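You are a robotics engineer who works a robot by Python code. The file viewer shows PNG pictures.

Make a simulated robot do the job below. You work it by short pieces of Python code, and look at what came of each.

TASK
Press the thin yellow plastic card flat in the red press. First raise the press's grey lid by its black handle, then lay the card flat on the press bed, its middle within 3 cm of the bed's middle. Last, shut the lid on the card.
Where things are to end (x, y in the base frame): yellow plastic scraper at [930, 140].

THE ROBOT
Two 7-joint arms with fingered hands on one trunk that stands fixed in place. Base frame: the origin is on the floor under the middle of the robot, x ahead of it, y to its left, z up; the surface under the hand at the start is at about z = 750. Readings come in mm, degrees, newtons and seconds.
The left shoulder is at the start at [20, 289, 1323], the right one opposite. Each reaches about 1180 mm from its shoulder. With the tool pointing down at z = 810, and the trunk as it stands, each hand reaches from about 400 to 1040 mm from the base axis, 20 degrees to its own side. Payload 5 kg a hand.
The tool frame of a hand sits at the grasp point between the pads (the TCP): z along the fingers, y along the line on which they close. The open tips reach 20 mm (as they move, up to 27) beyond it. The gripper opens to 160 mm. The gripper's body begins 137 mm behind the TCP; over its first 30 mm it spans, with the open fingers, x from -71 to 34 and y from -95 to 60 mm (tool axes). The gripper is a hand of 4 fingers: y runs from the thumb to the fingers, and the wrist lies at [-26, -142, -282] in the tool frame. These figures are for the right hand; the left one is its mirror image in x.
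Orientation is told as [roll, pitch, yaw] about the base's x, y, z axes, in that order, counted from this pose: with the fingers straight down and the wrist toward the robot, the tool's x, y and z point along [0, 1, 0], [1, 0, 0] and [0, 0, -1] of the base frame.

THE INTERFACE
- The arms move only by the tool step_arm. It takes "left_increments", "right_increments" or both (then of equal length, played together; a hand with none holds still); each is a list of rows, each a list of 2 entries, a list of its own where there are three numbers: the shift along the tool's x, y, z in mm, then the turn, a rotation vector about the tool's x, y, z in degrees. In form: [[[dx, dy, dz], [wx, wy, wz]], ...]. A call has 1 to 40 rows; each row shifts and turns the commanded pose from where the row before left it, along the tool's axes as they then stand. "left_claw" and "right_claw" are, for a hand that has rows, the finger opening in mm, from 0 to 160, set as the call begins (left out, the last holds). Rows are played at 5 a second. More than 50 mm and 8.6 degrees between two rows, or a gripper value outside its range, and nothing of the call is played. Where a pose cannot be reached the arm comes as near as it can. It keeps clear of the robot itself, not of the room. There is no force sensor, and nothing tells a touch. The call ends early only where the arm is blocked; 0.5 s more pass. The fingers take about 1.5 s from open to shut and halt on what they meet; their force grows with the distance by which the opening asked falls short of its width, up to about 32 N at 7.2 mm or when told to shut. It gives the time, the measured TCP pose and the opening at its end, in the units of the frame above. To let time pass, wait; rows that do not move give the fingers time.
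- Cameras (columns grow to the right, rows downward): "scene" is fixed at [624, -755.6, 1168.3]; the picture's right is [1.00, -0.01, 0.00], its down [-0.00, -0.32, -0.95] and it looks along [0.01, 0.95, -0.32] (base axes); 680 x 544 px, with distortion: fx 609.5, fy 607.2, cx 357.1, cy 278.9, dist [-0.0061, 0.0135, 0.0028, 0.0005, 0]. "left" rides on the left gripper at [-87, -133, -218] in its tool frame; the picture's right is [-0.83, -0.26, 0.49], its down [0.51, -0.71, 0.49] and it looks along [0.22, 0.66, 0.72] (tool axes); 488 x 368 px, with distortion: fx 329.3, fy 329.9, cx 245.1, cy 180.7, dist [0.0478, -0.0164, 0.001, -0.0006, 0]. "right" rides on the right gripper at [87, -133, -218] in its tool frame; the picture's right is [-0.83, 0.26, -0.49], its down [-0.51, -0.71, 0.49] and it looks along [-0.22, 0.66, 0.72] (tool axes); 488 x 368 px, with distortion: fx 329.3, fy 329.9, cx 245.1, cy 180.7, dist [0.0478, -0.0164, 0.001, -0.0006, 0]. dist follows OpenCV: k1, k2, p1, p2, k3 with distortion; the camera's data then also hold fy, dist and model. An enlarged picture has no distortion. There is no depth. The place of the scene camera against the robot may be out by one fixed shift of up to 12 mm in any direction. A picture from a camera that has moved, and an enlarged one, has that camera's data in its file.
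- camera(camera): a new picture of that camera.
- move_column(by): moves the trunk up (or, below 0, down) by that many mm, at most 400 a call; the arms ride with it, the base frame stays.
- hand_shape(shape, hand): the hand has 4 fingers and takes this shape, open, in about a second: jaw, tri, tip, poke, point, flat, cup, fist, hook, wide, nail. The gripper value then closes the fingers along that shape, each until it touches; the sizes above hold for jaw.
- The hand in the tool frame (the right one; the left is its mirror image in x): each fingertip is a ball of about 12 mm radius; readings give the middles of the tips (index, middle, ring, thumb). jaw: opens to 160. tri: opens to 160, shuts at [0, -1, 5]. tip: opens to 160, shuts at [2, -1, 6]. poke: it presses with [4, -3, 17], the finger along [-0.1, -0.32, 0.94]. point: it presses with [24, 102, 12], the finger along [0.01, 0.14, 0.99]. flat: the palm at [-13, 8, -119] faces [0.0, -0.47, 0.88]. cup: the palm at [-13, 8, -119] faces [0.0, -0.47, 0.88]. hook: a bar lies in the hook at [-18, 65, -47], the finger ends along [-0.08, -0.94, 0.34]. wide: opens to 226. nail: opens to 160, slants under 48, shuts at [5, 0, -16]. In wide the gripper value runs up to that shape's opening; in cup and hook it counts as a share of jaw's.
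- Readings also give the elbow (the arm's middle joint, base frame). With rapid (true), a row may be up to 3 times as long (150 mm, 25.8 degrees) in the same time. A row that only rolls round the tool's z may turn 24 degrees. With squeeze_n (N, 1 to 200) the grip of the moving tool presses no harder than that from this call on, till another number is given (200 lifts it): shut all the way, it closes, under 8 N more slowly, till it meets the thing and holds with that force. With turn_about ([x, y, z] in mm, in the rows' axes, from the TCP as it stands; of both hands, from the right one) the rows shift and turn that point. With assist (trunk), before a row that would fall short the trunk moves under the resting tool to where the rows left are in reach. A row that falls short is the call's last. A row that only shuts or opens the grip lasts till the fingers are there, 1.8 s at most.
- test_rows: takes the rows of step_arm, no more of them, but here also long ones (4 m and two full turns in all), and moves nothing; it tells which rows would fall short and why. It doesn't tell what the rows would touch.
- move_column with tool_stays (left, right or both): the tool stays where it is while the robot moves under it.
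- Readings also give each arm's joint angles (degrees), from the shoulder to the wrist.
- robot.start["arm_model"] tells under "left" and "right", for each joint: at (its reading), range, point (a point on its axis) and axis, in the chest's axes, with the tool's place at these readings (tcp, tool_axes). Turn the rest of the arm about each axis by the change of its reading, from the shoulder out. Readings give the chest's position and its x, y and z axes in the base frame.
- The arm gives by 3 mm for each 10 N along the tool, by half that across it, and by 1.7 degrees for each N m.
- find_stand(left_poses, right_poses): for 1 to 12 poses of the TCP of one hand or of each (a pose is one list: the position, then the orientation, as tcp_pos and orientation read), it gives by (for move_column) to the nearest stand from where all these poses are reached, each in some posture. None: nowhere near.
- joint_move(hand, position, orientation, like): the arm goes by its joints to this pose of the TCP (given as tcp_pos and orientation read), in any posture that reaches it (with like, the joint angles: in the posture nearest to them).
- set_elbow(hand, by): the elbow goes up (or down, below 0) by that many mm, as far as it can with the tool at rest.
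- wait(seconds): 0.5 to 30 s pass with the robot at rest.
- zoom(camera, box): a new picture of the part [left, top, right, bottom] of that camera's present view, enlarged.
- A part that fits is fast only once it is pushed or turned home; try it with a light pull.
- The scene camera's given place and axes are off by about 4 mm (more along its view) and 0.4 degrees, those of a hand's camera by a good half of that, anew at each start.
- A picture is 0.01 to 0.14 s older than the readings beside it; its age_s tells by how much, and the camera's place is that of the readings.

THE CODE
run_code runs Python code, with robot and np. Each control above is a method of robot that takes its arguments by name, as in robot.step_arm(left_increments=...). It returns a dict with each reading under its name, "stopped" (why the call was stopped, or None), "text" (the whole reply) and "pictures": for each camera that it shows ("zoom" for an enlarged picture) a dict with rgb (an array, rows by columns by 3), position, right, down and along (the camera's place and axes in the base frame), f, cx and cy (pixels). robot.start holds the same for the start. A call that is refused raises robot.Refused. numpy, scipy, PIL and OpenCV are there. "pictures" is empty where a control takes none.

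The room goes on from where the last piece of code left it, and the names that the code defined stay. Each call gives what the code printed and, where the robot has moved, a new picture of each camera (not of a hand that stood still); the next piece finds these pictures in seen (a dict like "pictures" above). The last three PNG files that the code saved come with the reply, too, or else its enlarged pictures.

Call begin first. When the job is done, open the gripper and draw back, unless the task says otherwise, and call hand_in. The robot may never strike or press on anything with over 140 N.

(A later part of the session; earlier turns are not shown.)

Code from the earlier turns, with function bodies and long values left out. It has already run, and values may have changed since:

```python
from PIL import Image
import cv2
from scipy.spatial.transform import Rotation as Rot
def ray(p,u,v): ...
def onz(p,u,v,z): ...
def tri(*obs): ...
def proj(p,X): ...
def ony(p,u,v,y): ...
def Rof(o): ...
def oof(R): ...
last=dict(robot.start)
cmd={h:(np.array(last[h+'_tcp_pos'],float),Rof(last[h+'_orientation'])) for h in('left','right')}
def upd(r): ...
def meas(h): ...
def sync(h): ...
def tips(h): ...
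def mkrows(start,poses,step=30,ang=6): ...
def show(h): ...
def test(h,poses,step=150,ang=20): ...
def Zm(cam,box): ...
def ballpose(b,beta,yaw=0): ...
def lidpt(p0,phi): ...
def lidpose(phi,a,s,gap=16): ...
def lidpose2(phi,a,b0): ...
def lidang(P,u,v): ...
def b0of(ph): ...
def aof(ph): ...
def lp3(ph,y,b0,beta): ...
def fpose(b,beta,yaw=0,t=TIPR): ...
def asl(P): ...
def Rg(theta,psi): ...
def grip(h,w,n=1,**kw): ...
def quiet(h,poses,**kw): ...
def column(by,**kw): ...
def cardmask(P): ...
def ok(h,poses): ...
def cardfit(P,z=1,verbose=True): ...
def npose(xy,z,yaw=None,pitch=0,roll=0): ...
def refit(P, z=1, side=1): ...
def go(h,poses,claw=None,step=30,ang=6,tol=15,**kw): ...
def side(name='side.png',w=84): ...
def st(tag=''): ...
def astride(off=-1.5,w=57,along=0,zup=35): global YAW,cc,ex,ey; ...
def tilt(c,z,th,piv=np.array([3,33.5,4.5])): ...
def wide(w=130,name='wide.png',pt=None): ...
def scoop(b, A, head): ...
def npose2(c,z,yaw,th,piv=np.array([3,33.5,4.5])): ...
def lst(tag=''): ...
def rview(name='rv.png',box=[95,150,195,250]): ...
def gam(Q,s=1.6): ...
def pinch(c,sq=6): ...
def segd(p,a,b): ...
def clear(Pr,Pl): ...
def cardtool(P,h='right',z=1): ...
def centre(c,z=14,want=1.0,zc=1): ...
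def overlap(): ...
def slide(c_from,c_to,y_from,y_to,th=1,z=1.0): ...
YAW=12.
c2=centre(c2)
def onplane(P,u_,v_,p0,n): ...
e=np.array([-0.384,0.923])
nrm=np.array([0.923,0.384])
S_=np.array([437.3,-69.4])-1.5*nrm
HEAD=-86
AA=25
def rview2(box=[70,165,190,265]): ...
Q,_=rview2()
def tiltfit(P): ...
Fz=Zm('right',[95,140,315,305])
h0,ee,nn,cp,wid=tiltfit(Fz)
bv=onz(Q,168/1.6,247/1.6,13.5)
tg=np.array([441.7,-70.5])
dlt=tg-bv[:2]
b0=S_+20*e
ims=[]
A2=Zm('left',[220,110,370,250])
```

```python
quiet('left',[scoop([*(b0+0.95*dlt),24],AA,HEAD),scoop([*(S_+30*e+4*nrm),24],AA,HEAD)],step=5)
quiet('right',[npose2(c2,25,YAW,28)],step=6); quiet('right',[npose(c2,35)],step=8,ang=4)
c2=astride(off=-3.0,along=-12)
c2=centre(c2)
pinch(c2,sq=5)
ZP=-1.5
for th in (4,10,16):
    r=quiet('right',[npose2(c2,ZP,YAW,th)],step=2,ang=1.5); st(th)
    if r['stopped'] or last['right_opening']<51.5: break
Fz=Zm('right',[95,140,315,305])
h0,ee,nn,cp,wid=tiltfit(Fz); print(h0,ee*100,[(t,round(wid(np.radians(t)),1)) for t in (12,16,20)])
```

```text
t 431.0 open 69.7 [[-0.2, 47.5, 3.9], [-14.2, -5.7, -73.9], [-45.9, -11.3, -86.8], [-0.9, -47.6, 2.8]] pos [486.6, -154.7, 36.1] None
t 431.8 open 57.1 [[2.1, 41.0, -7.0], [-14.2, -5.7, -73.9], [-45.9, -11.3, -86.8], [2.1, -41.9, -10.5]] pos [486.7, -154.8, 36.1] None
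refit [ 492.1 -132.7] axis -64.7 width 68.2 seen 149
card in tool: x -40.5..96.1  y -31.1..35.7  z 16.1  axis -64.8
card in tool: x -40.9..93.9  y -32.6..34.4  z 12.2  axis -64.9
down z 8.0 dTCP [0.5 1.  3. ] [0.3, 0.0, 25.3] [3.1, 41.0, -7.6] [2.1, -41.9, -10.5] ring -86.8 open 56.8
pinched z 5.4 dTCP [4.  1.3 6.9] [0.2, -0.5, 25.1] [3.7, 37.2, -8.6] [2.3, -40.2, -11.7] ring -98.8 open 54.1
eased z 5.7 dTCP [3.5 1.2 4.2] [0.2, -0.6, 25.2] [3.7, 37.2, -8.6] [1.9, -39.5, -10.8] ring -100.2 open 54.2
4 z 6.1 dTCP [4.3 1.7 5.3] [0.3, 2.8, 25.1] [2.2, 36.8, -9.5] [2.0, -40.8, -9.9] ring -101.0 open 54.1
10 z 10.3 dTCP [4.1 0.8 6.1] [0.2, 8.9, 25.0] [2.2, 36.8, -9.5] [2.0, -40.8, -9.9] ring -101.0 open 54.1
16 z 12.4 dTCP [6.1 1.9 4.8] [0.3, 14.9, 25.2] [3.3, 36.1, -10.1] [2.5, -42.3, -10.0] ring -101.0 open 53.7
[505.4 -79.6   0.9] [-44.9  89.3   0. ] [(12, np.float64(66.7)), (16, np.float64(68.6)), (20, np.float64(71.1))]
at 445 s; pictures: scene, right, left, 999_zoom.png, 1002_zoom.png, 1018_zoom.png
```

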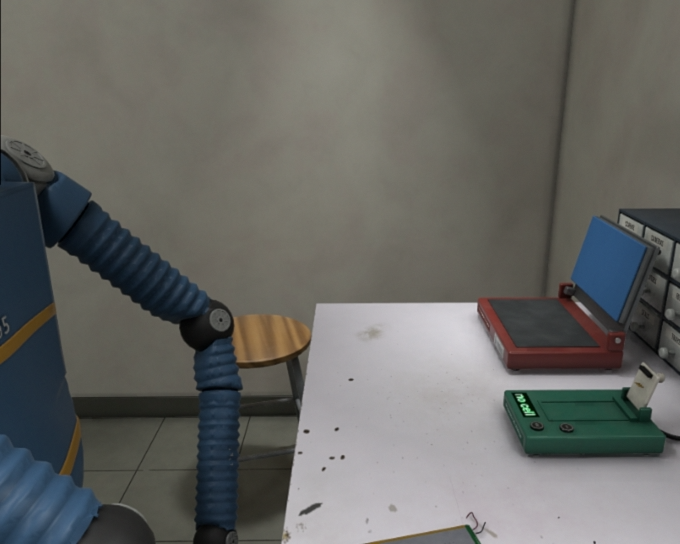

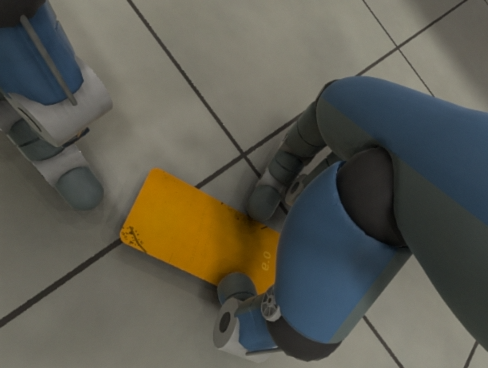

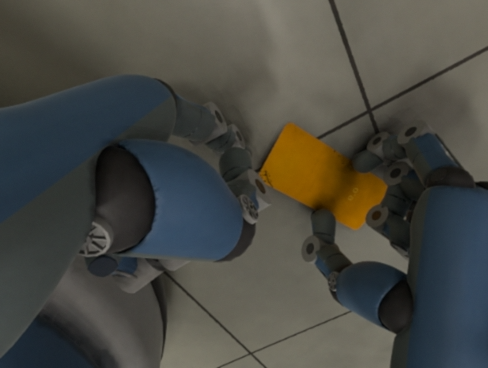

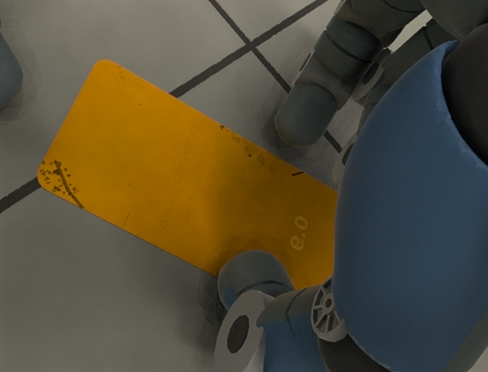

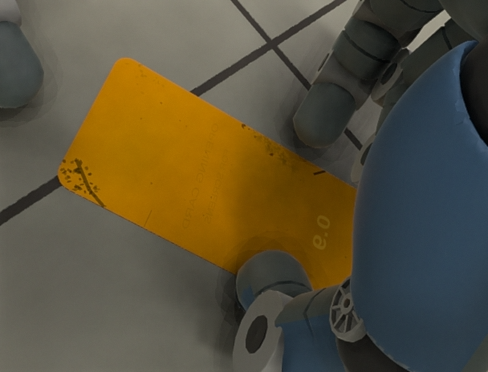

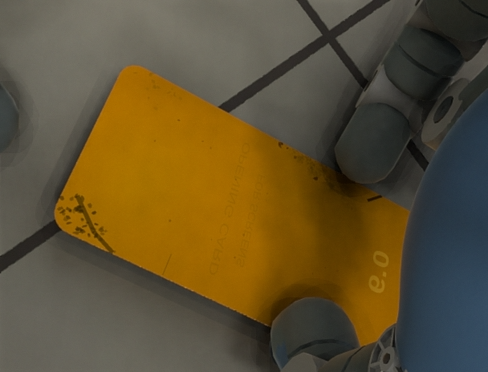

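```python
th0=np.radians(15.2); n0=np.array([0,0,1.])*np.cos(th0)+nn*np.sin(th0); up=-nn*np.cos(th0)+np.array([0,0,1.])*np.sin(th0)
X3=np.array([onplane(Fz,float(u_),float(v_),h0,n0) for u_,v_ in cp])-h0; wv=X3@up; al=X3@ee
aend=al[np.abs(wv-55)<1.5].max(); print('end along',aend)
e=ee[:2]; nrm=nn[:2]
TG=h0[:2]+aend*e-55.5*nrm; print('ball target',TG)
TGc=TG-np.array([1.9,0.1])
print(ok('left',[scoop([*(TGc+17*e),24],AA,HEAD),scoop([*(TGc+17*e),15.8],AA,HEAD),scoop([*(TGc-3*e),15.8],AA,HEAD)])[1][:200])
quiet('left',[scoop([*(TGc+18*e),22],AA,HEAD),scoop([*(TGc+17*e),15.8],AA,HEAD)],step=3); lst(); st()
def rview2(box=[70,165,190,265]):
    Q=Zm('right',box); im=(255*(Q['rgb']/255.)**0.7).astype(np.uint8).copy()
    t=tips('left')[0]; q=proj(Q,t); rad=12*Q['f']/((t-Q['position'])@Q['along'])
    cv2.circle(im,(int(q[0]),int(q[1])),int(rad),(255,0,0),1)
    q=proj(Q,[*TG,14]); cv2.circle(im,(int(q[0]),int(q[1])),int(rad),(0,255,0),1)
    im=cv2.resize(im,None,fx=1.6,fy=1.6,interpolation=cv2.INTER_CUBIC); Image.fromarray(im).save('rv.png'); return Q,im
Q,_=rview2()
```

```text
end along 36.87899281421868
ball target [439.3 -71.6]
every row is in reach
left fingertips at the last pose, as now bent (base frame): [[441.0, -74.0, 14.0], [396.0, -23.0, 146.0], [367.0, -19.0, 152.0], [444.0, -49.0, 76.0]]
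 L tip [431.  -56.7  13.5] dTCP [ 0.3 -0.1 -1.8] [-0.2, 73.3, 93.6] [-23.3, 100.0, -0.3]
 z 12.8 dTCP [6.1 1.9 5.2] [0.3, 14.9, 25.2] [3.3, 36.1, -10.1] [1.9, -41.6, -10.5] ring -101.0 open 53.7
at 447 s; pictures: scene, left, rv.png
```

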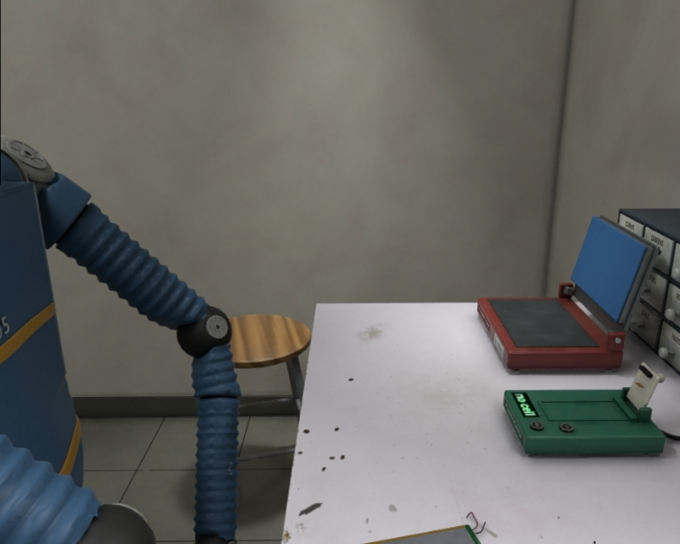

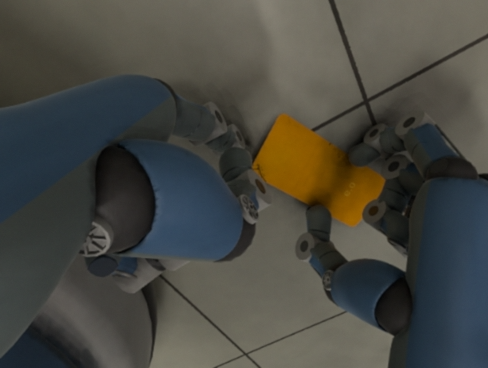

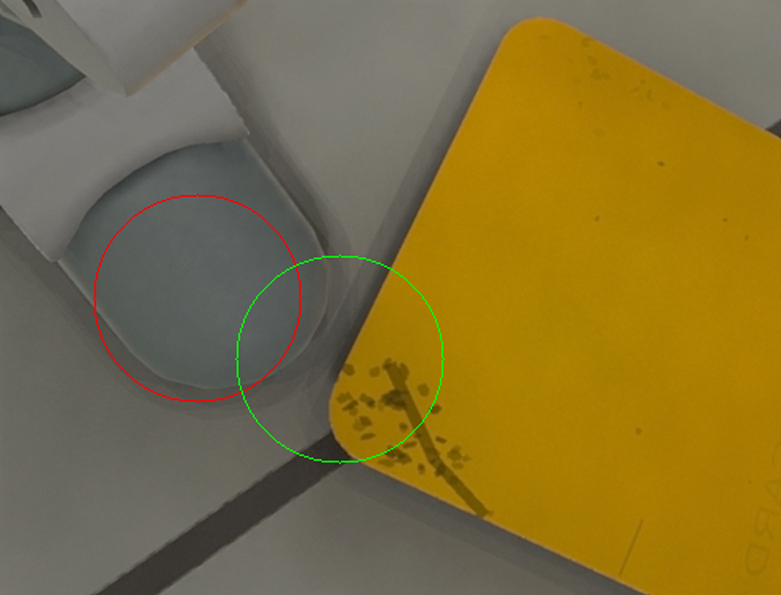

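```python
bv=onz(Q,222/1.6,283/1.6,14); dlt=TG-bv[:2]; print(bv,dlt)
bL=TGc+17*e+dlt-0.5*e
rr,endR=mkrows(cmd['right'],[npose2(c2,ZP,YAW,29)],5,1.9)
rl,endL=mkrows(cmd['left'],[scoop([*bL,15.8],AA,HEAD)],3.5,3)
Z0=[[0,0,0],[0,0,0]]
R_=rr+[Z0]*len(rl); L_=[Z0]*len(rr)+rl
t=robot.test_rows(right_increments=R_,left_increments=L_)['text']; print(t[:120])
if 'short' not in t:
    r=upd(robot.step_arm(right_increments=R_,left_increments=L_)); cmd['right']=endR; cmd['left']=endL; st(); lst()
Q,i1=rview2()
A2=Zm('left',[220,90,400,250])
Image.fromarray(np.hstack([i1[:590],gam(A2,1.6)[:590]])).save('rv.png')
```

```text
[434.  -56.7  14. ] [  5.3 -14.9]
every row is in reach
left fingertips at the last pose, as now bent (base frame): [[437.0, -72.0, 14.0], [392.0, -21.0, 
 z 17.9 dTCP [7.7 2.9 3.7] [0.0, 27.5, 25.2] [4.6, 32.0, -11.7] [1.7, -39.3, -12.2] ring -101.0 open 51.6
 L tip [437.7 -72.9  14.3] dTCP [ 1.7 -0.7 -0.5] [0.0, 73.2, 94.0] [-23.3, 100.4, 0.3]
at 451 s; pictures: scene, right, left, rv.png
```

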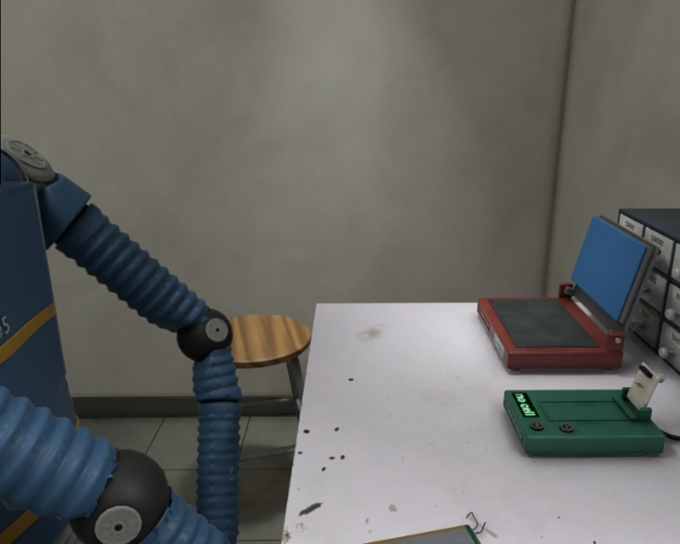

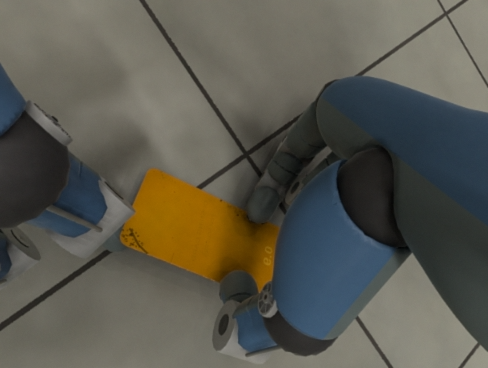

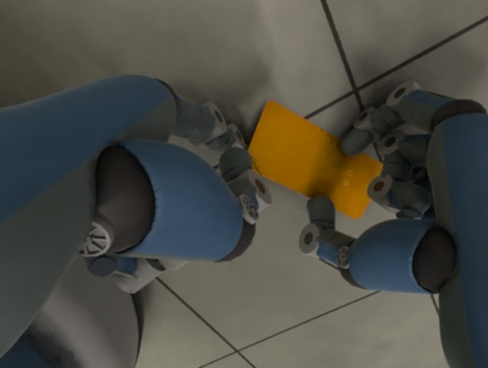

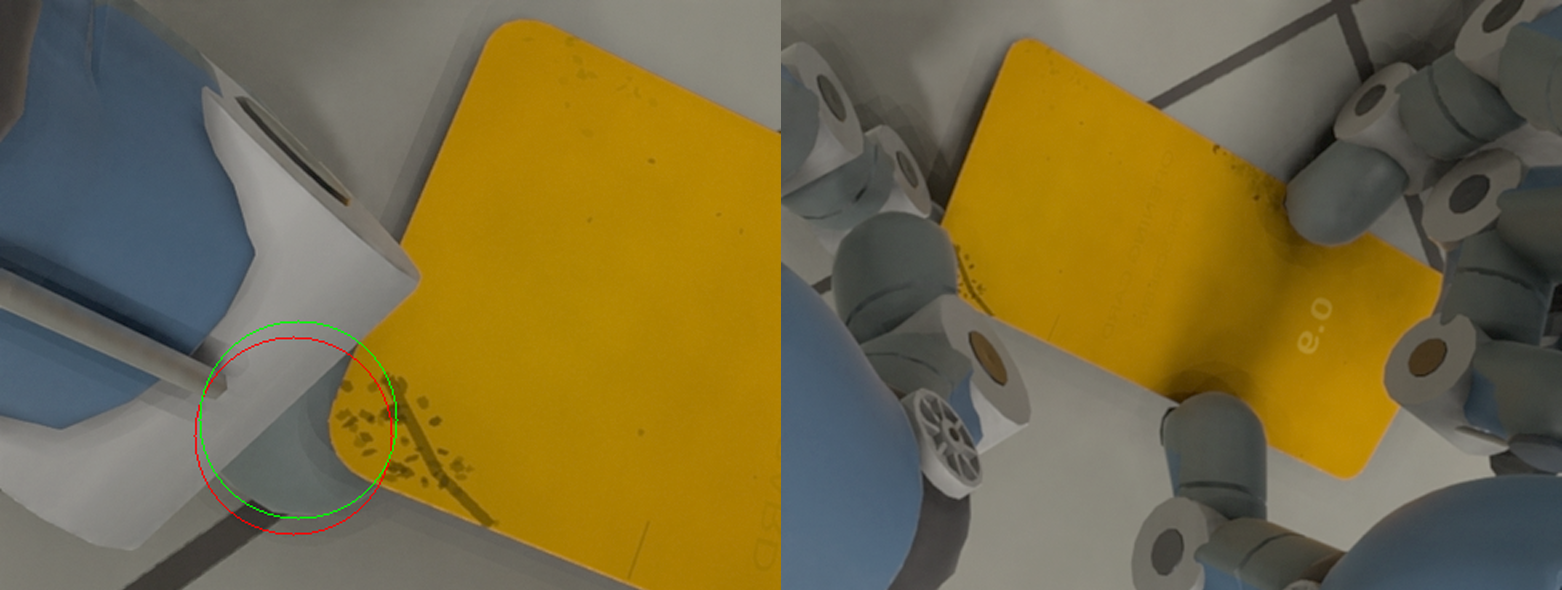

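```python
Fz=Zm('right',[95,140,315,305])
h0,ee,nn,cp,wid=tiltfit(Fz); ths=np.arange(20,34,0.5); ws=np.array([wid(np.radians(t)) for t in ths]); thc=ths[np.argmin(np.abs(ws-68.0))]; print(h0,ee*100,'tilt',thc)
th0=np.radians(thc); n0=np.array([0,0,1.])*np.cos(th0)+nn*np.sin(th0); up=-nn*np.cos(th0)+np.array([0,0,1.])*np.sin(th0)
X3=np.array([onplane(Fz,float(u_),float(v_),h0,n0) for u_,v_ in cp])-h0; wv=X3@up; al=X3@ee
print('end along',[(w_,round(al[np.abs(wv-w_)<1.5].max(),1)) for w_ in (20,35,58,62)])
for nm,B_ in (('read+off',tips('left')[0]+np.array([2.8,-0.3,0])),('seen',onz(Q,315/1.6,418/1.6,14.3))):
    d_=B_-h0; print(nm,B_,'along %.1f  across %.1f  below %.1f'%(d_@ee,d_@up,-(d_@n0)-0.9))
st()
```

```text
[509.5 -76.9   0.9] [-49.6  86.8  -0. ] tilt 28.0
end along [(20, np.float64(39.9)), (35, np.float64(38.9)), (58, np.float64(37.0)), (62, np.float64(36.7))]
read+off [440.5 -73.2  14.3] along 37.4  across 57.6  below 14.5
seen [440.8 -72.5  14.3] along 37.8  across 57.1  below 14.3
 z 17.9 dTCP [7.7 2.9 3.7] [0.0, 27.5, 25.2] [4.6, 32.0, -11.7] [1.7, -39.3, -12.2] ring -101.0 open 51.6
at 451 s; pictures: 1030_zoom.png
```

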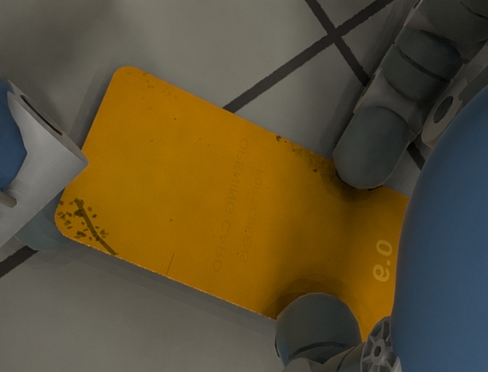

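```python
e=ee[:2]; nrm=nn[:2]; bL=bL+3.5*nrm-0.5*e
rl,endL=mkrows(cmd['left'],[scoop([*bL,15.3],AA,HEAD)],1.8,3)
r=upd(robot.step_arm(left_increments=rl)); cmd['left']=endL; st(); lst()
i0=rview2()[1]
grip('right',57,n=3,squeeze_n=200); st()
i1=rview2()[1]
A2=Zm('left',[220,90,400,250])
Image.fromarray(np.hstack([i0[:590],i1[:590],gam(A2,1.6)[:590]])).save('rv.png')
```

```text
z 18.1 dTCP [7.6 2.9 3.9] [0.0, 27.6, 25.2] [4.6, 32.0, -11.7] [1.7, -39.3, -12.2] ring -101.0 open 51.6
 L tip [439.5 -72.1  13. ] dTCP [ 0.6 -1.  -1.1] [1.0, 73.3, 94.9] [-23.3, 100.4, 0.3]
t 453.8 open 55.6 [[2.6, 34.7, -7.5], [-14.8, -5.8, -73.8], [-45.4, -11.3, -87.5], [0.6, -41.6, -8.8]] pos [510.0, -140.5, 21.4] None
 z 21.4 dTCP [8.7 3.8 7.2] [0.3, 27.0, 25.7] [2.6, 34.7, -7.5] [0.6, -41.6, -8.8] ring -87.5 open 55.6
at 454 s; pictures: scene, right, left
```

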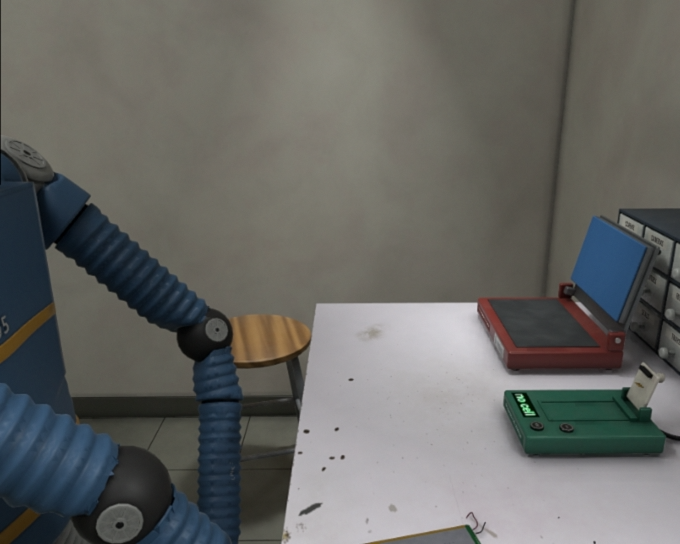

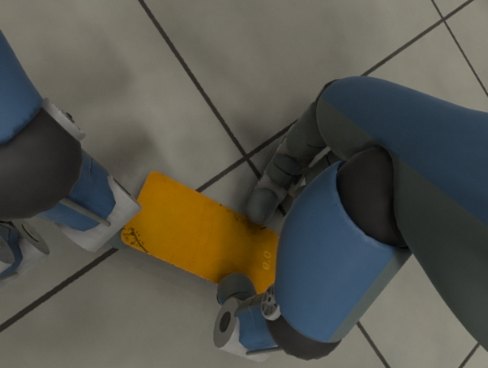

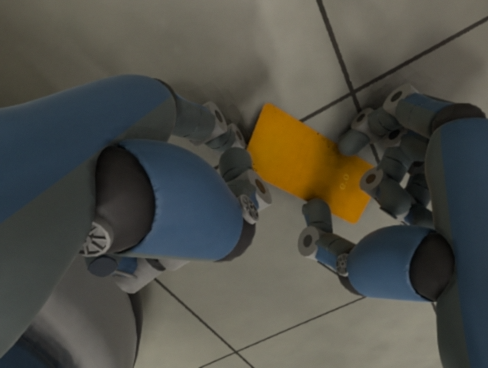

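```python
p,R=cmd['right']; d_=meas('right')[0]-p
quiet('right',[(p+np.array([d_[0],d_[1],3.0]),R)],step=2); st()
i0=gam(Zm('right',[95,140,315,305]),1.5)
p,R=cmd['right']
quiet('right',[(p+np.array([1.5,0.7,8]),R)],step=2); st()
i1=gam(Zm('right',[95,140,315,305]),1.5)
Image.fromarray(np.hstack([i0,i1])).save('r2.png')
```

```text
z 21.7 dTCP [2.7 3.1 4.5] [0.6, 27.6, 25.8] [2.6, 37.0, -7.4] [1.6, -42.3, -9.5] ring -87.5 open 55.9
 z 28.6 dTCP [0.9 4.2 3.4] [0.7, 28.1, 26.0] [1.5, 46.7, -6.7] [1.6, -42.3, -9.5] ring -87.5 open 57.5
at 457 s; pictures: scene, right, r2.png
```

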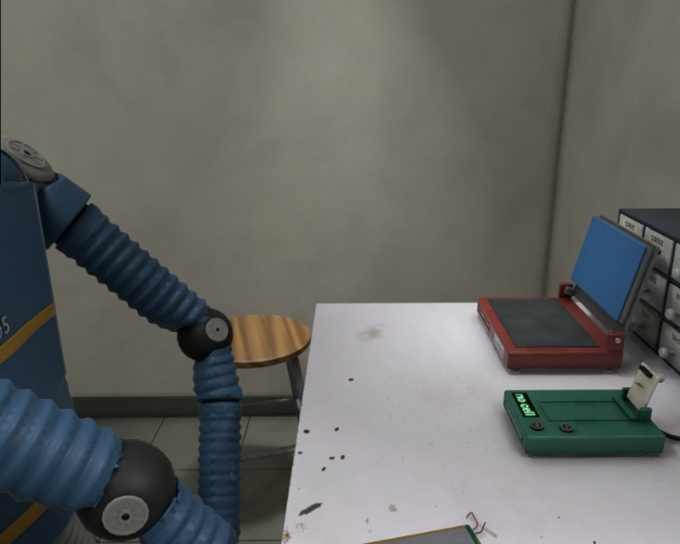

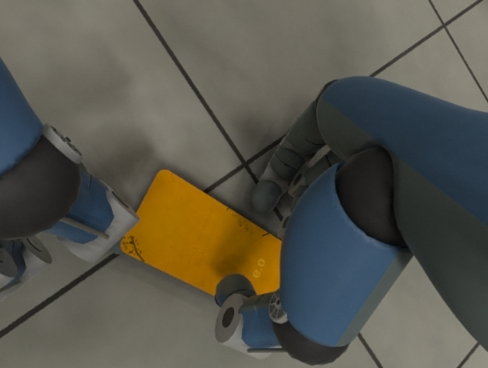

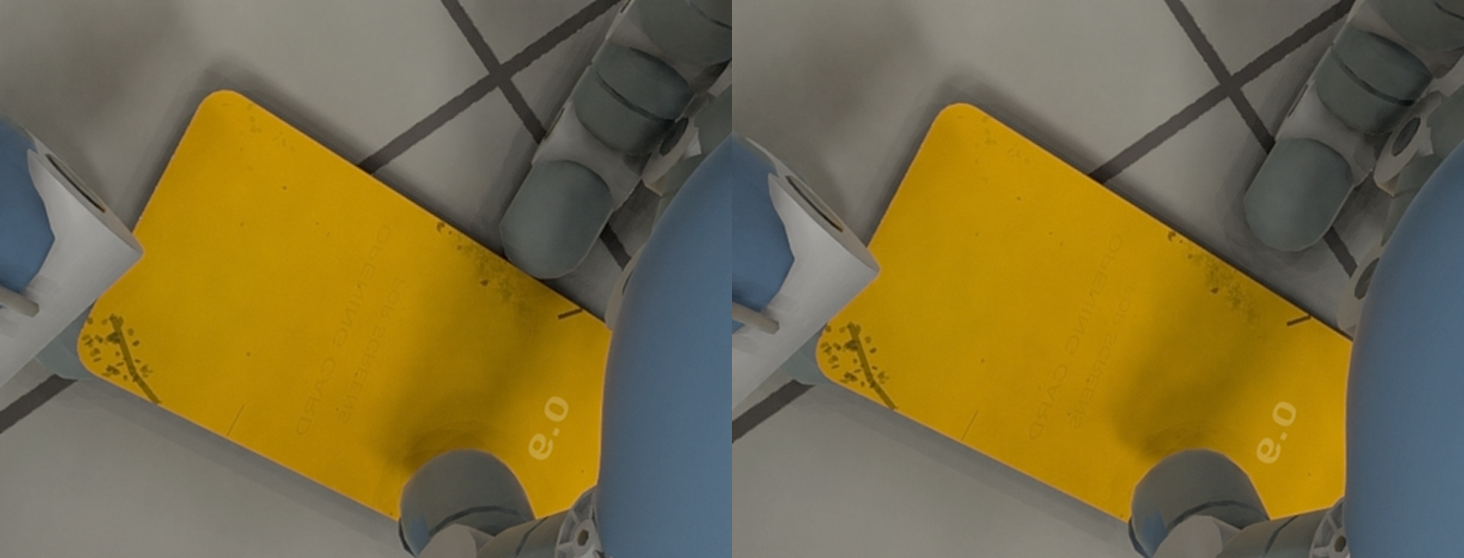

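```python
p,R=cmd['right']
quiet('right',[(p+np.array([0,0,40]),R)],step=8)
quiet('right',[npose([500,-150],85,28)],step=8,ang=3); st(); lst()
upd(robot.hand_shape(shape='tri',hand='right')); grip('right',90); upd(robot.wait(seconds=0.6)); st(); print(last['right_fingertips'])
RA=Zm('right',[60,190,300,368]); LA=Zm('left',[220,80,420,250])
Image.fromarray(np.hstack([gam(RA,1.6)[:570],gam(LA,1.6)[:570]])).save('r3.png')
```

```text
z 86.2 dTCP [0.9 1.1 1.2] [0.2, -0.2, 27.9] [2.1, 40.3, -5.6] [1.6, -42.3, -9.5] ring -87.5 open 57.4
 L tip [439.2 -72.   13.8] dTCP [ 0.3 -1.  -0.4] [-0.2, 73.2, 93.9] [-22.8, 100.5, 0.4]
t 463.9 open 89.3 [[14.9, 56.6, 6.5], [-16.3, 56.8, 5.8], [-45.4, -11.3, -87.5], [-0.5, -59.1, 4.8]] pos [501.7, -151.4, 86.0] None
 z 86.0 dTCP [0.5 0.7 1. ] [0.3, -0.1, 27.9] [14.9, 56.6, 6.5] [-0.5, -59.1, 4.8] ring -87.5 open 90.2
[[14.9, 56.6, 6.5], [-16.3, 56.8, 5.8], [-45.4, -11.3, -87.5], [-0.5, -59.1, 4.8]]
at 465 s; pictures: scene, right, r3.png
```

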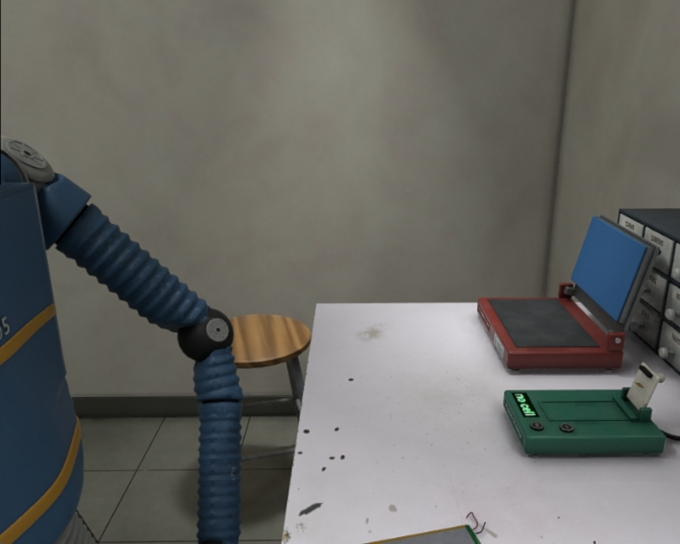

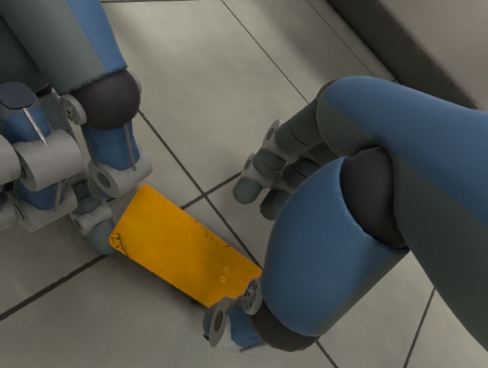

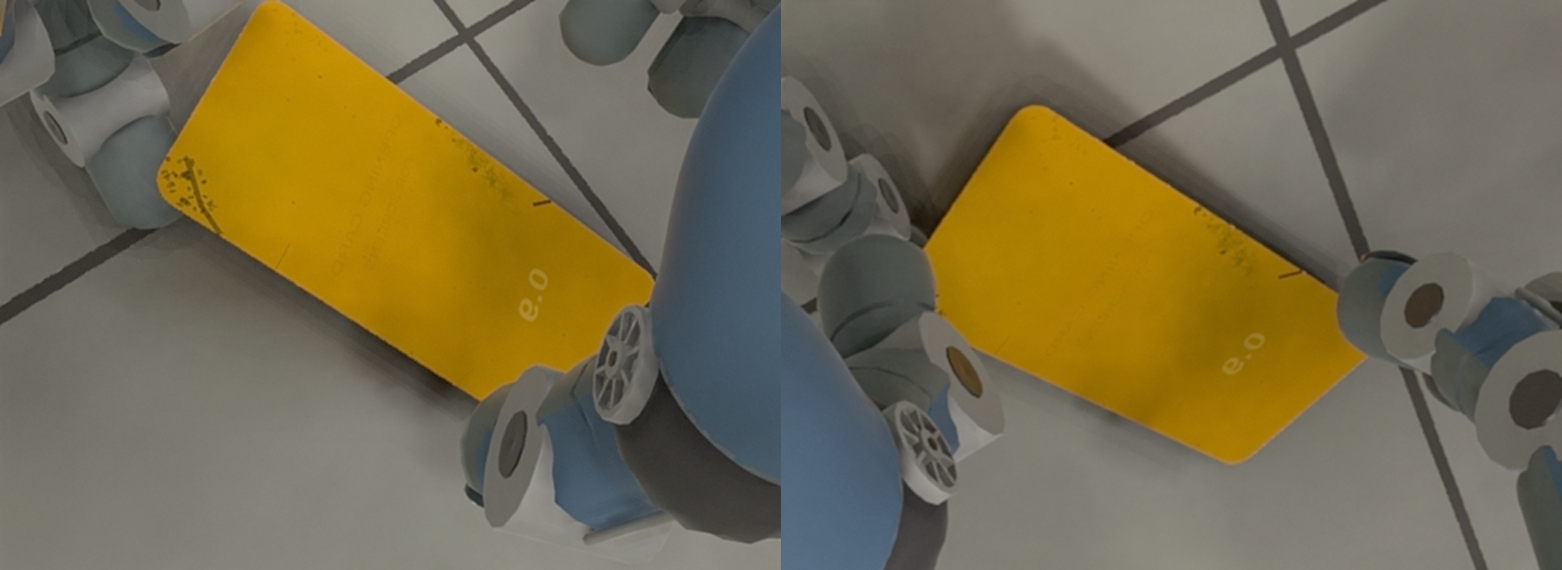

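```python
r1=robot.camera(camera='right'); r2=robot.camera(camera='left')
from PIL import Image
Image.fromarray(r1['pictures']['right']['rgb']).resize((976,736),Image.LANCZOS).save('r.png')
Image.fromarray(r2['pictures']['left']['rgb']).resize((976,736),Image.LANCZOS).save('l.png')
print(r1['text'])
```

```text
taken
at 465 s; pictures: r.png, l.png
```

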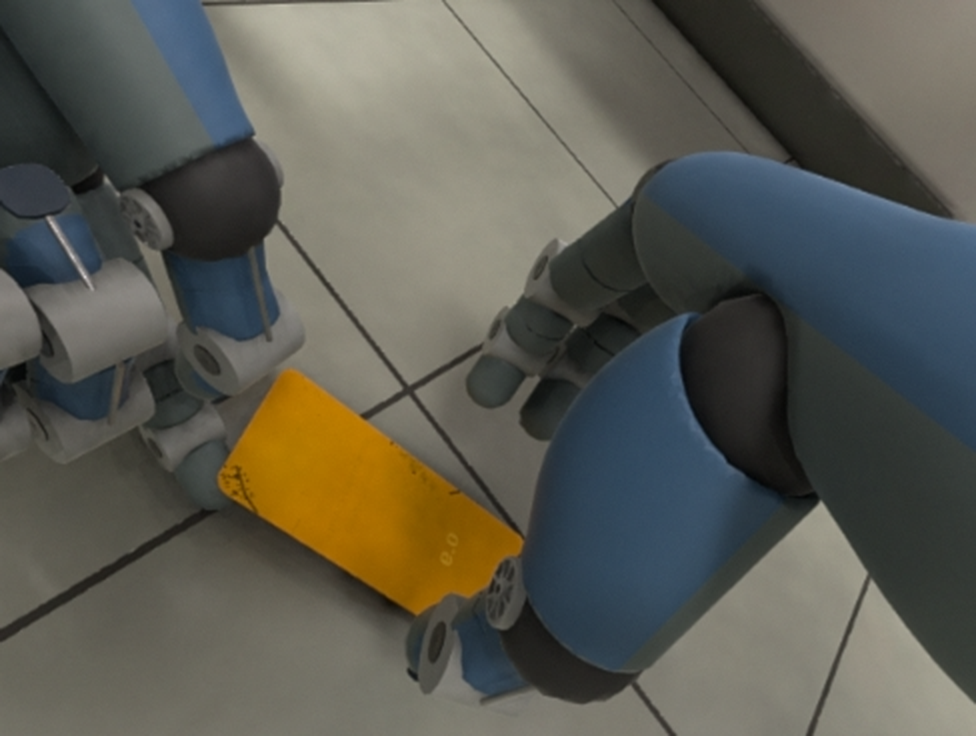

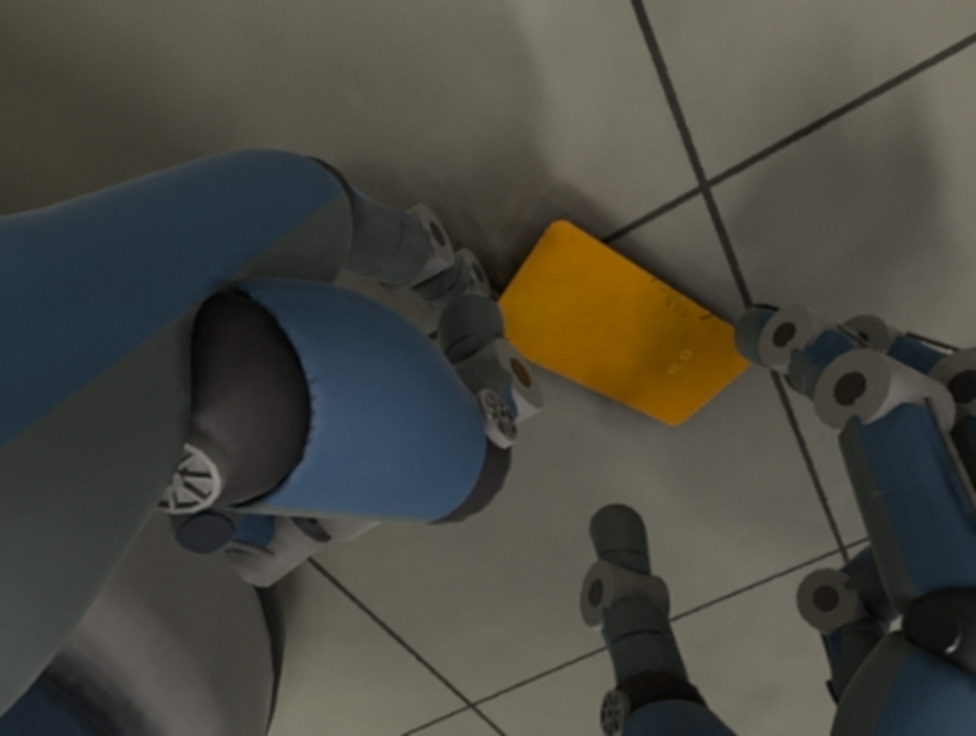

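```python
from scipy.optimize import least_squares
PR=r1['pictures']['right']; PL=r2['pictures']['left']
def rays_of(P):
    m=cardmask(P); cs,_=cv2.findContours(m,cv2.RETR_EXTERNAL,cv2.CHAIN_APPROX_NONE)
    cp=max(cs,key=cv2.contourArea)[:,0,:]
    O=[];D=[]
    for u_,v_ in cp[::2]:
        o,d=ray(P,float(u_),float(v_)); O.append(o);D.append(d)
    return np.array(O),np.array(D)
def cardR(yaw,slope,bank):
    # card axes: x across (towards the table), y along (towards the raised end)
    return Rot.from_euler('z',yaw,degrees=True).as_matrix()@Rot.from_euler('x',slope,degrees=True).as_matrix()@Rot.from_euler('y',bank,degrees=True).as_matrix()
def sdf(q,W=68,L=158.5,r=5):
    d=np.abs(q[:,:2])-np.array([W/2-r,L/2-r]); return np.linalg.norm(np.maximum(d,0),axis=1)+np.minimum(d.max(1),0)-r
def fit3(Ps,x0,free):
    RD=[rays_of(P) for P in Ps]; O=np.vstack([a for a,b in RD]); D=np.vstack([b for a,b in RD])
    def unpack(x):
        v=np.array(x0,float); v[free]=x; return v
    def res(x):
        v=unpack(x); Rc=cardR(*v[3:6]); c=v[:3].copy()
        if 2 not in free: c[2]=v[2]+79.25*np.sin(np.radians(v[4]))
        n=Rc[:,2]; X=O+D*(((c-O)@n)/(D@n))[:,None]; return sdf((X-c)@Rc,v[6],v[7])
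    s=least_squares(res,np.array(x0,float)[free],loss='cauchy',f_scale=0.7)
    return unpack(s.x),np.median(np.abs(s.fun))
np.set_printoptions(precision=1,suppress=True)
for Ps,nm in (([PR],'R'),([PL],'L'),([PR,PL],'both')):
    print(nm,fit3(Ps,[497,-135,0.9,26,9.5,0,67.3,158],[0,1,3]))
    print(nm,fit3(Ps,[497,-135,0.9,26,9.5,0,67.3,158],[0,1,3,4]))
print('free',fit3([PR,PL],[497,-135,13,26,9.5,0,67.3,158],[0,1,2,3,4,5]))
print('free+size',fit3([PR,PL],[497,-135,13,26,9.5,0,67.3,158],[0,1,2,3,4,5,6,7]))
lst(); st(); print(tips('right'))
```

```text
R (array([ 501.5, -128.7,    0.9,   25.8,    9.5,    0. ,   67.3,  158. ]), np.float64(0.6724538996564959))
R (array([ 499.7, -129.8,    0.9,   27.3,   12.5,    0. ,   67.3,  158. ]), np.float64(0.3219425147965822))
L (array([ 498.4, -129.9,    0.9,   24.7,    9.5,    0. ,   67.3,  158. ]), np.float64(0.8545551696025058))
L (array([ 498.3, -128.9,    0.9,   24.5,   10.9,    0. ,   67.3,  158. ]), np.float64(0.7722794604002701))
both (array([ 501.2, -129. ,    0.9,   25.9,    9.5,    0. ,   67.3,  158. ]), np.float64(1.358069141503087))
both (array([ 499.9, -129.4,    0.9,   26.4,   11.7,    0. ,   67.3,  158. ]), np.float64(0.9061535851575258))
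free (array([ 498.8, -128.2,   18.2,   25.5,   10.1,    0.5,   67.3,  158. ]), np.float64(0.5974258457000587))
free+size (array([ 498.1, -126.7,   18.7,   25.2,    9. ,    0.5,   67.5,  152.1]), np.float64(0.44861962599100025))
 L tip [439.3 -72.1  14.3] dTCP [ 0.3 -1.1 -0.4] [-0.3, 73.2, 93.7] [-22.8, 100.0, 0.2]
 z 86.0 dTCP [0.5 0.7 1. ] [0.3, -0.1, 27.9] [14.9, 56.6, 6.5] [-0.5, -59.1, 4.8] ring -87.5 open 90.2
[[ 544.7 -111.8   79.7]
 [ 559.5 -139.3   80.2]
 [ 513.  -197.4  173.2]
 [ 449.7 -179.6   81.1]]
at 465 s; pictures: none, as the robot has not moved
```

```python
CC=np.array([499.5,-129.3,16.0]); CY=26.0; CS=11.0
RC=cardR(CY,CS,0)
def incard(X): return (np.array(X)-CC)@RC
print('left tips in card frame\n',incard(tips('left')))
for w_ in (68,78):
    grip('right',w_,1,squeeze_n=200)
def tpose(al,up=0,ac=0,roll=CS,yaw=CY,ref=np.array([-0.5,-1.2,5.5])):
    R=Rot.from_euler('z',yaw,degrees=True).as_matrix()@Rof([roll,0,0])
    return (CC+RC@np.array([ac,al,up])-R@ref,R)
for al in (0,10,15,20):
    P_=tpose(al); T_=P_[0]+np.array(last['right_fingertips'])@P_[1].T
    print(al,oof(P_[1]),clear(P_,meas('left')),'tips z',T_[:,2],'card frame',incard(T_)[[0,1,3]].tolist(), ok('right',[tpose(al,60),P_])[0])
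```

```text
left tips in card frame
 [[-29.   76.1 -16.5]
 [-46.1 165.6 101. ]
 [-69.3 182.4 103.5]
 [-13.1 108.   40.8]]
t 465.8 open 66.3 [[14.6, 45.6, 5.2], [-16.1, 45.8, 6.4], [-45.4, -11.3, -87.5], [-0.5, -45.8, 5.3]] pos [501.8, -151.5, 86.0] None
t 466.3 open 76.4 [[14.9, 50.8, 6.0], [-15.6, 51.4, 6.2], [-45.4, -11.3, -87.5], [-1.2, -52.9, 4.1]] pos [501.8, -151.5, 86.0] None
0 [11.  0. 26.] {'palm': 151, 'ring': 102, 'thumb': 133} tips z [18.4 12.4 98.7 17.2] card frame [[52.00000000000007, 15.399999999999993, -0.4999999999999971], [52.60000000000003, -15.099999999999994, -0.700000000000002], [-51.700000000000024, -0.6999999999999976, 1.400000000000001]] True
10 [11.  0. 26.] {'palm': 144, 'ring': 97, 'thumb': 128} tips z [ 20.4  14.3 100.6  19.1] card frame [[52.000000000000014, 25.400000000000013, -0.5000000000000008], [52.60000000000008, -5.100000000000024, -0.6999999999999962], [-51.70000000000002, 9.300000000000008, 1.4]] True
15 [11.  0. 26.] {'palm': 141, 'ring': 95, 'thumb': 126} tips z [ 21.3  15.3 101.6  20.1] card frame [[52.00000000000004, 30.400000000000002, -0.49999999999999895], [52.60000000000001, -0.09999999999998313, -0.7000000000000038], [-51.700000000000045, 14.300000000000024, 1.3999999999999966]] True
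20 [11.  0. 26.] {'palm': 138, 'ring': 93, 'thumb': 124} tips z [ 22.3  16.2 102.5  21.1] card frame [[52.00000000000007, 35.39999999999999, -0.4999999999999981], [52.60000000000004, 4.900000000000007, -0.700000000000004], [-51.70000000000002, 19.300000000000015, 1.399999999999998]] True
at 466 s; pictures: scene, right
```

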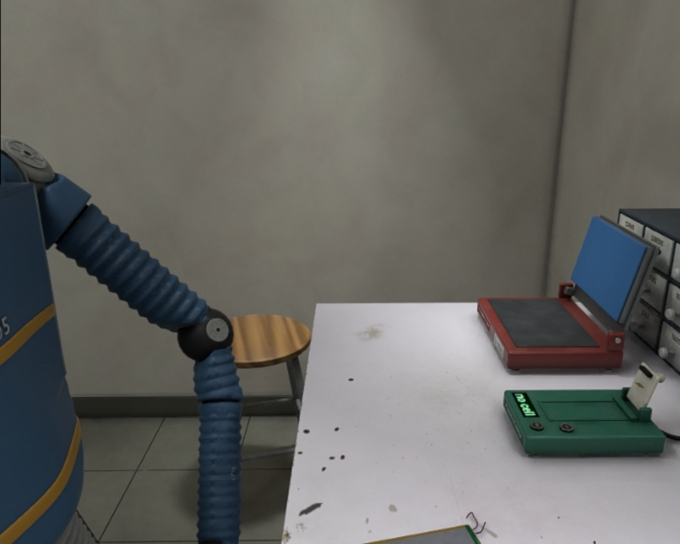

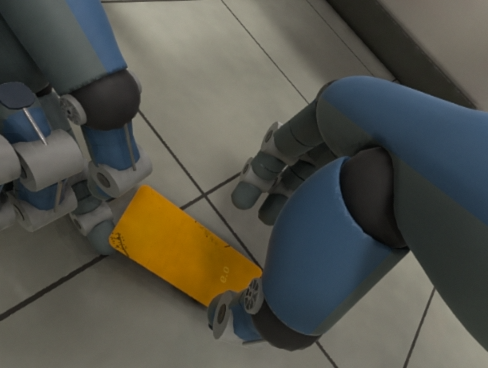

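```python
CC=np.array([500.0,-129.3,13.9]); CY=26.0; CS=9.8; RC=cardR(CY,CS,0)
def tpose(al,up=0,ac=0,roll=None,yaw=None,ref=np.array([-0.5,-0.5,5.5])):
    R=Rot.from_euler('z',CY if yaw is None else yaw,degrees=True).as_matrix()@Rof([CS if roll is None else roll,0,0])
    return (CC+RC@np.array([ac,al,up])-R@ref,R)
go('right',[tpose(22,60),tpose(22,24)],claw=84,step=12,ang=3)
print(incard(tips('right')))
PR=robot.camera(camera='right')['pictures']['right']; PL=robot.camera(camera='left')['pictures']['left']
for Ps,nm in (([PR],'R'),([PL],'L'),([PR,PL],'both')):
    print(nm,fit3(Ps,[500,-129,0.9,26,9.8,0,67.3,158],[0,1,3]))
Za=Zm('right',[90,130,350,326]); Zb=Zm('left',[220,70,440,236])
```

```text
right t 468.2 pos [495.9, -114.1, 47.6] ori [10.0, 0.0, 26.0] open 82.1 | cmd [ 492.9 -113.7   46.8] [ 9.8  0.  26. ] | stopped None
   joints [47.2, 20.3, 51.3, 61.6, -38.2, 21.6, -36.3] elbow [320.8, -415.5, 688.5]
[[ 57.4  36.6  24.2]
 [ 56.1   5.6  24.5]
 [ -8.3 -24.7 117.9]
 [-51.6  21.5  26.6]]
R (array([ 499.9, -129.5,    0.9,   25.9,    9.8,    0. ,   67.3,  158. ]), np.float64(0.4782360609295955))
L (array([ 498.5, -129.6,    0.9,   24.8,    9.8,    0. ,   67.3,  158. ]), np.float64(0.7900617577322038))
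both (array([ 498.8, -129.7,    0.9,   24.8,    9.8,    0. ,   67.3,  158. ]), np.float64(0.7639844035870311))
at 468 s; pictures: scene, right, 1067_zoom.png, 1068_zoom.png
```

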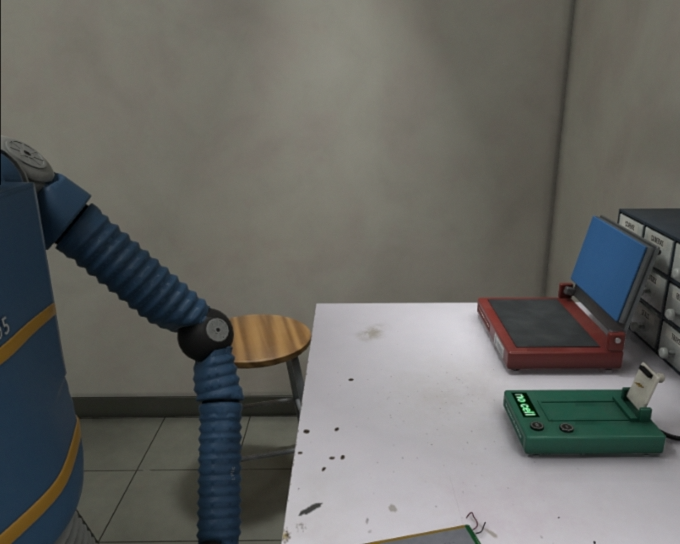

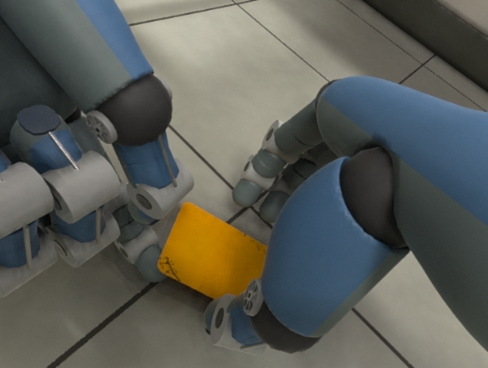

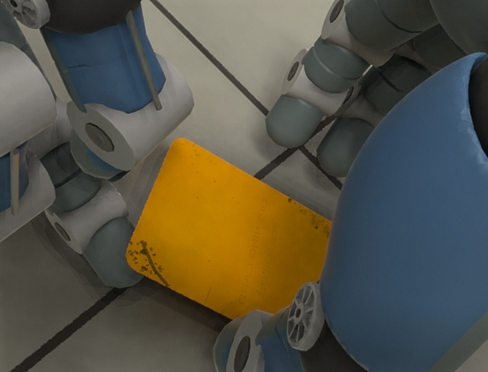

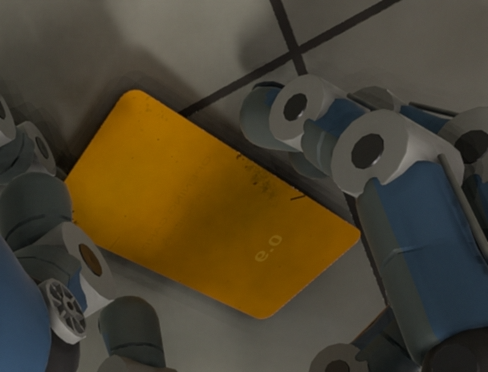

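```python
go('right',[tpose(22,12,-4,yaw=25.5),tpose(22,0.0,-4,yaw=25.5)],step=6,ang=3)
print(incard(tips('right'))); print(tips('right')[:,2]); st(); lst()
PR=robot.camera(camera='right')['pictures']['right']; PL=robot.camera(camera='left')['pictures']['left']
for Ps,nm in (([PR],'R'),([PL],'L')):
    print(nm,fit3(Ps,[500,-129,0.9,26,9.8,0,67.3,158],[0,1,3]))
Za=Zm('right',[110,140,330,306]); Zb=Zm('left',[220,70,440,236])
```

```text
right t 469.8 pos [489.3, -110.6, 24.1] ori [10.0, -0.4, 25.6] open 82.2 | cmd [ 487.5 -111.8   23.1] [ 9.8  0.  25.5] | stopped None
   joints [43.3, 18.6, 54.0, 55.9, -43.7, 20.6, -32.6] elbow [300.4, -405.3, 670.6]
[[ 53.1  38.2   0.5]
 [ 51.6   7.2   0.8]
 [-13.7 -22.7  93.6]
 [-56.   23.7   2. ]]
[ 20.9  15.9 102.3  19.9]
 z 24.1 dTCP [1.8 1.2 1. ] [10.0, -0.4, 25.6] [15.6, 54.4, 6.4] [0.5, -54.6, 4.0] ring -87.5 open 82.2
 L tip [439.4 -72.5  12.7] dTCP [ 0.4 -1.5 -2. ] [-0.1, 73.2, 93.7] [-22.8, 100.0, 0.2]
R (array([ 502.1, -127.6,    0.9,   27. ,    9.8,    0. ,   67.3,  158. ]), np.float64(0.7193799182120166))
L (array([ 497.9, -129. ,    0.9,   24.3,    9.8,    0. ,   67.3,  158. ]), np.float64(0.7923484388236837))
at 470 s; pictures: scene, right, 1074_zoom.png, 1075_zoom.png
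```

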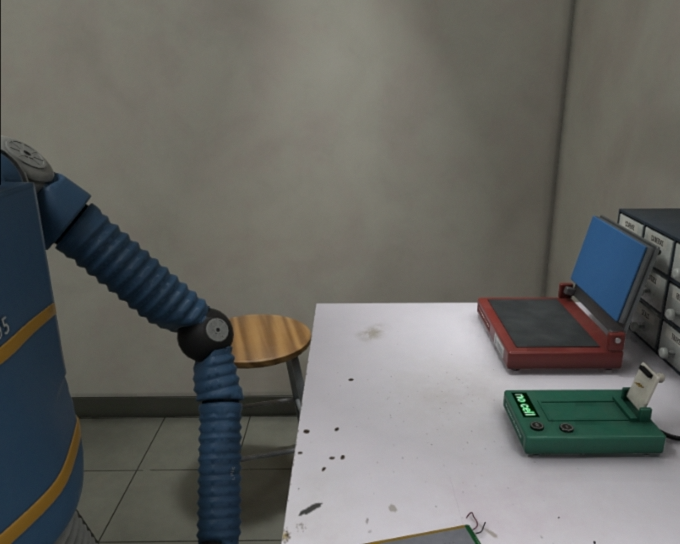

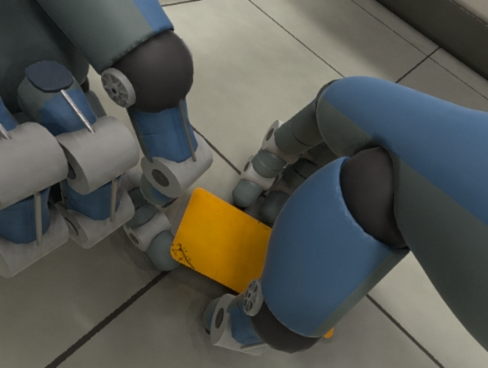

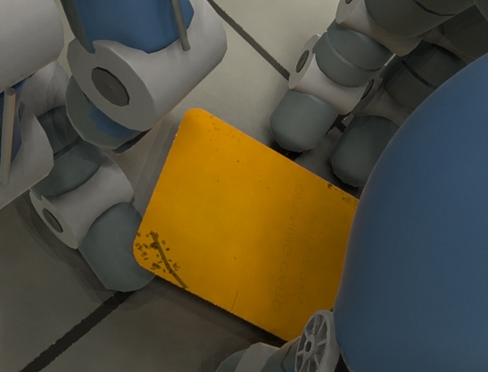

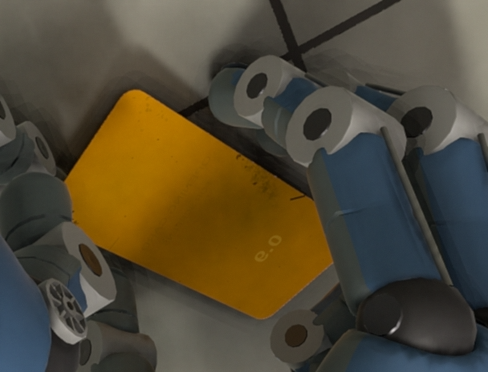

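```python
go('right',[tpose(22,-0.8,-3.5,yaw=25.5)],claw=74,step=6,ang=3)
print(incard(tips('right')))
grip('right',55,1,squeeze_n=6)
print(incard(tips('right'))); st()
grip('right',55,2,squeeze_n=6)
print(incard(tips('right'))); st()
Za=Zm('right',[110,140,330,306]); Zb=Zm('left',[220,70,440,236])
```

```text
right t 471.1 pos [490.1, -112.6, 22.3] ori [9.7, -0.5, 25.5] open 74.0 | cmd [ 487.9 -111.4   22.4] [ 9.8  0.  25.5] | stopped None
   joints [43.2, 18.6, 54.0, 56.0, -43.8, 20.9, -32.7] elbow [298.3, -404.4, 673.7]
[[ 48.   35.8  -1. ]
 [ 44.5   5.1  -1. ]
 [-14.1 -24.7  92.4]
 [-54.1  21.2  -0.6]]
t 472.1 open 60.8 [[14.7, 41.9, 6.1], [-14.6, 42.1, 6.0], [-44.7, -11.5, -92.0], [-0.1, -42.3, 3.8]] pos [489.7, -111.1, 22.7] None
[[ 40.8  36.5  -0.6]
 [ 40.8   7.2  -0.5]
 [-14.  -22.5  97. ]
 [-43.5  22.3   0.9]]
 z 22.7 dTCP [1.8 0.3 0.3] [9.8, -0.5, 25.5] [14.7, 41.9, 6.1] [-0.1, -42.3, 3.8] ring -92.0 open 60.8
t 473.2 open 52.0 [[15.2, 38.9, 6.6], [-15.3, 39.3, 6.1], [-45.1, -10.7, -89.1], [-0.4, -41.0, 5.0]] pos [489.2, -111.3, 22.7] None
[[ 37.2  37.   -1.2]
 [ 37.4   6.5  -0.7]
 [-13.6 -22.9  94.1]
 [-42.8  22.   -0.2]]
 z 22.7 dTCP [1.3 0.1 0.3] [9.8, -0.4, 25.5] [15.2, 38.9, 6.6] [-0.4, -41.0, 5.0] ring -89.1 open 52.0
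at 473 s; pictures: scene, right, left, 1081_zoom.png, 1082_zoom.png
```

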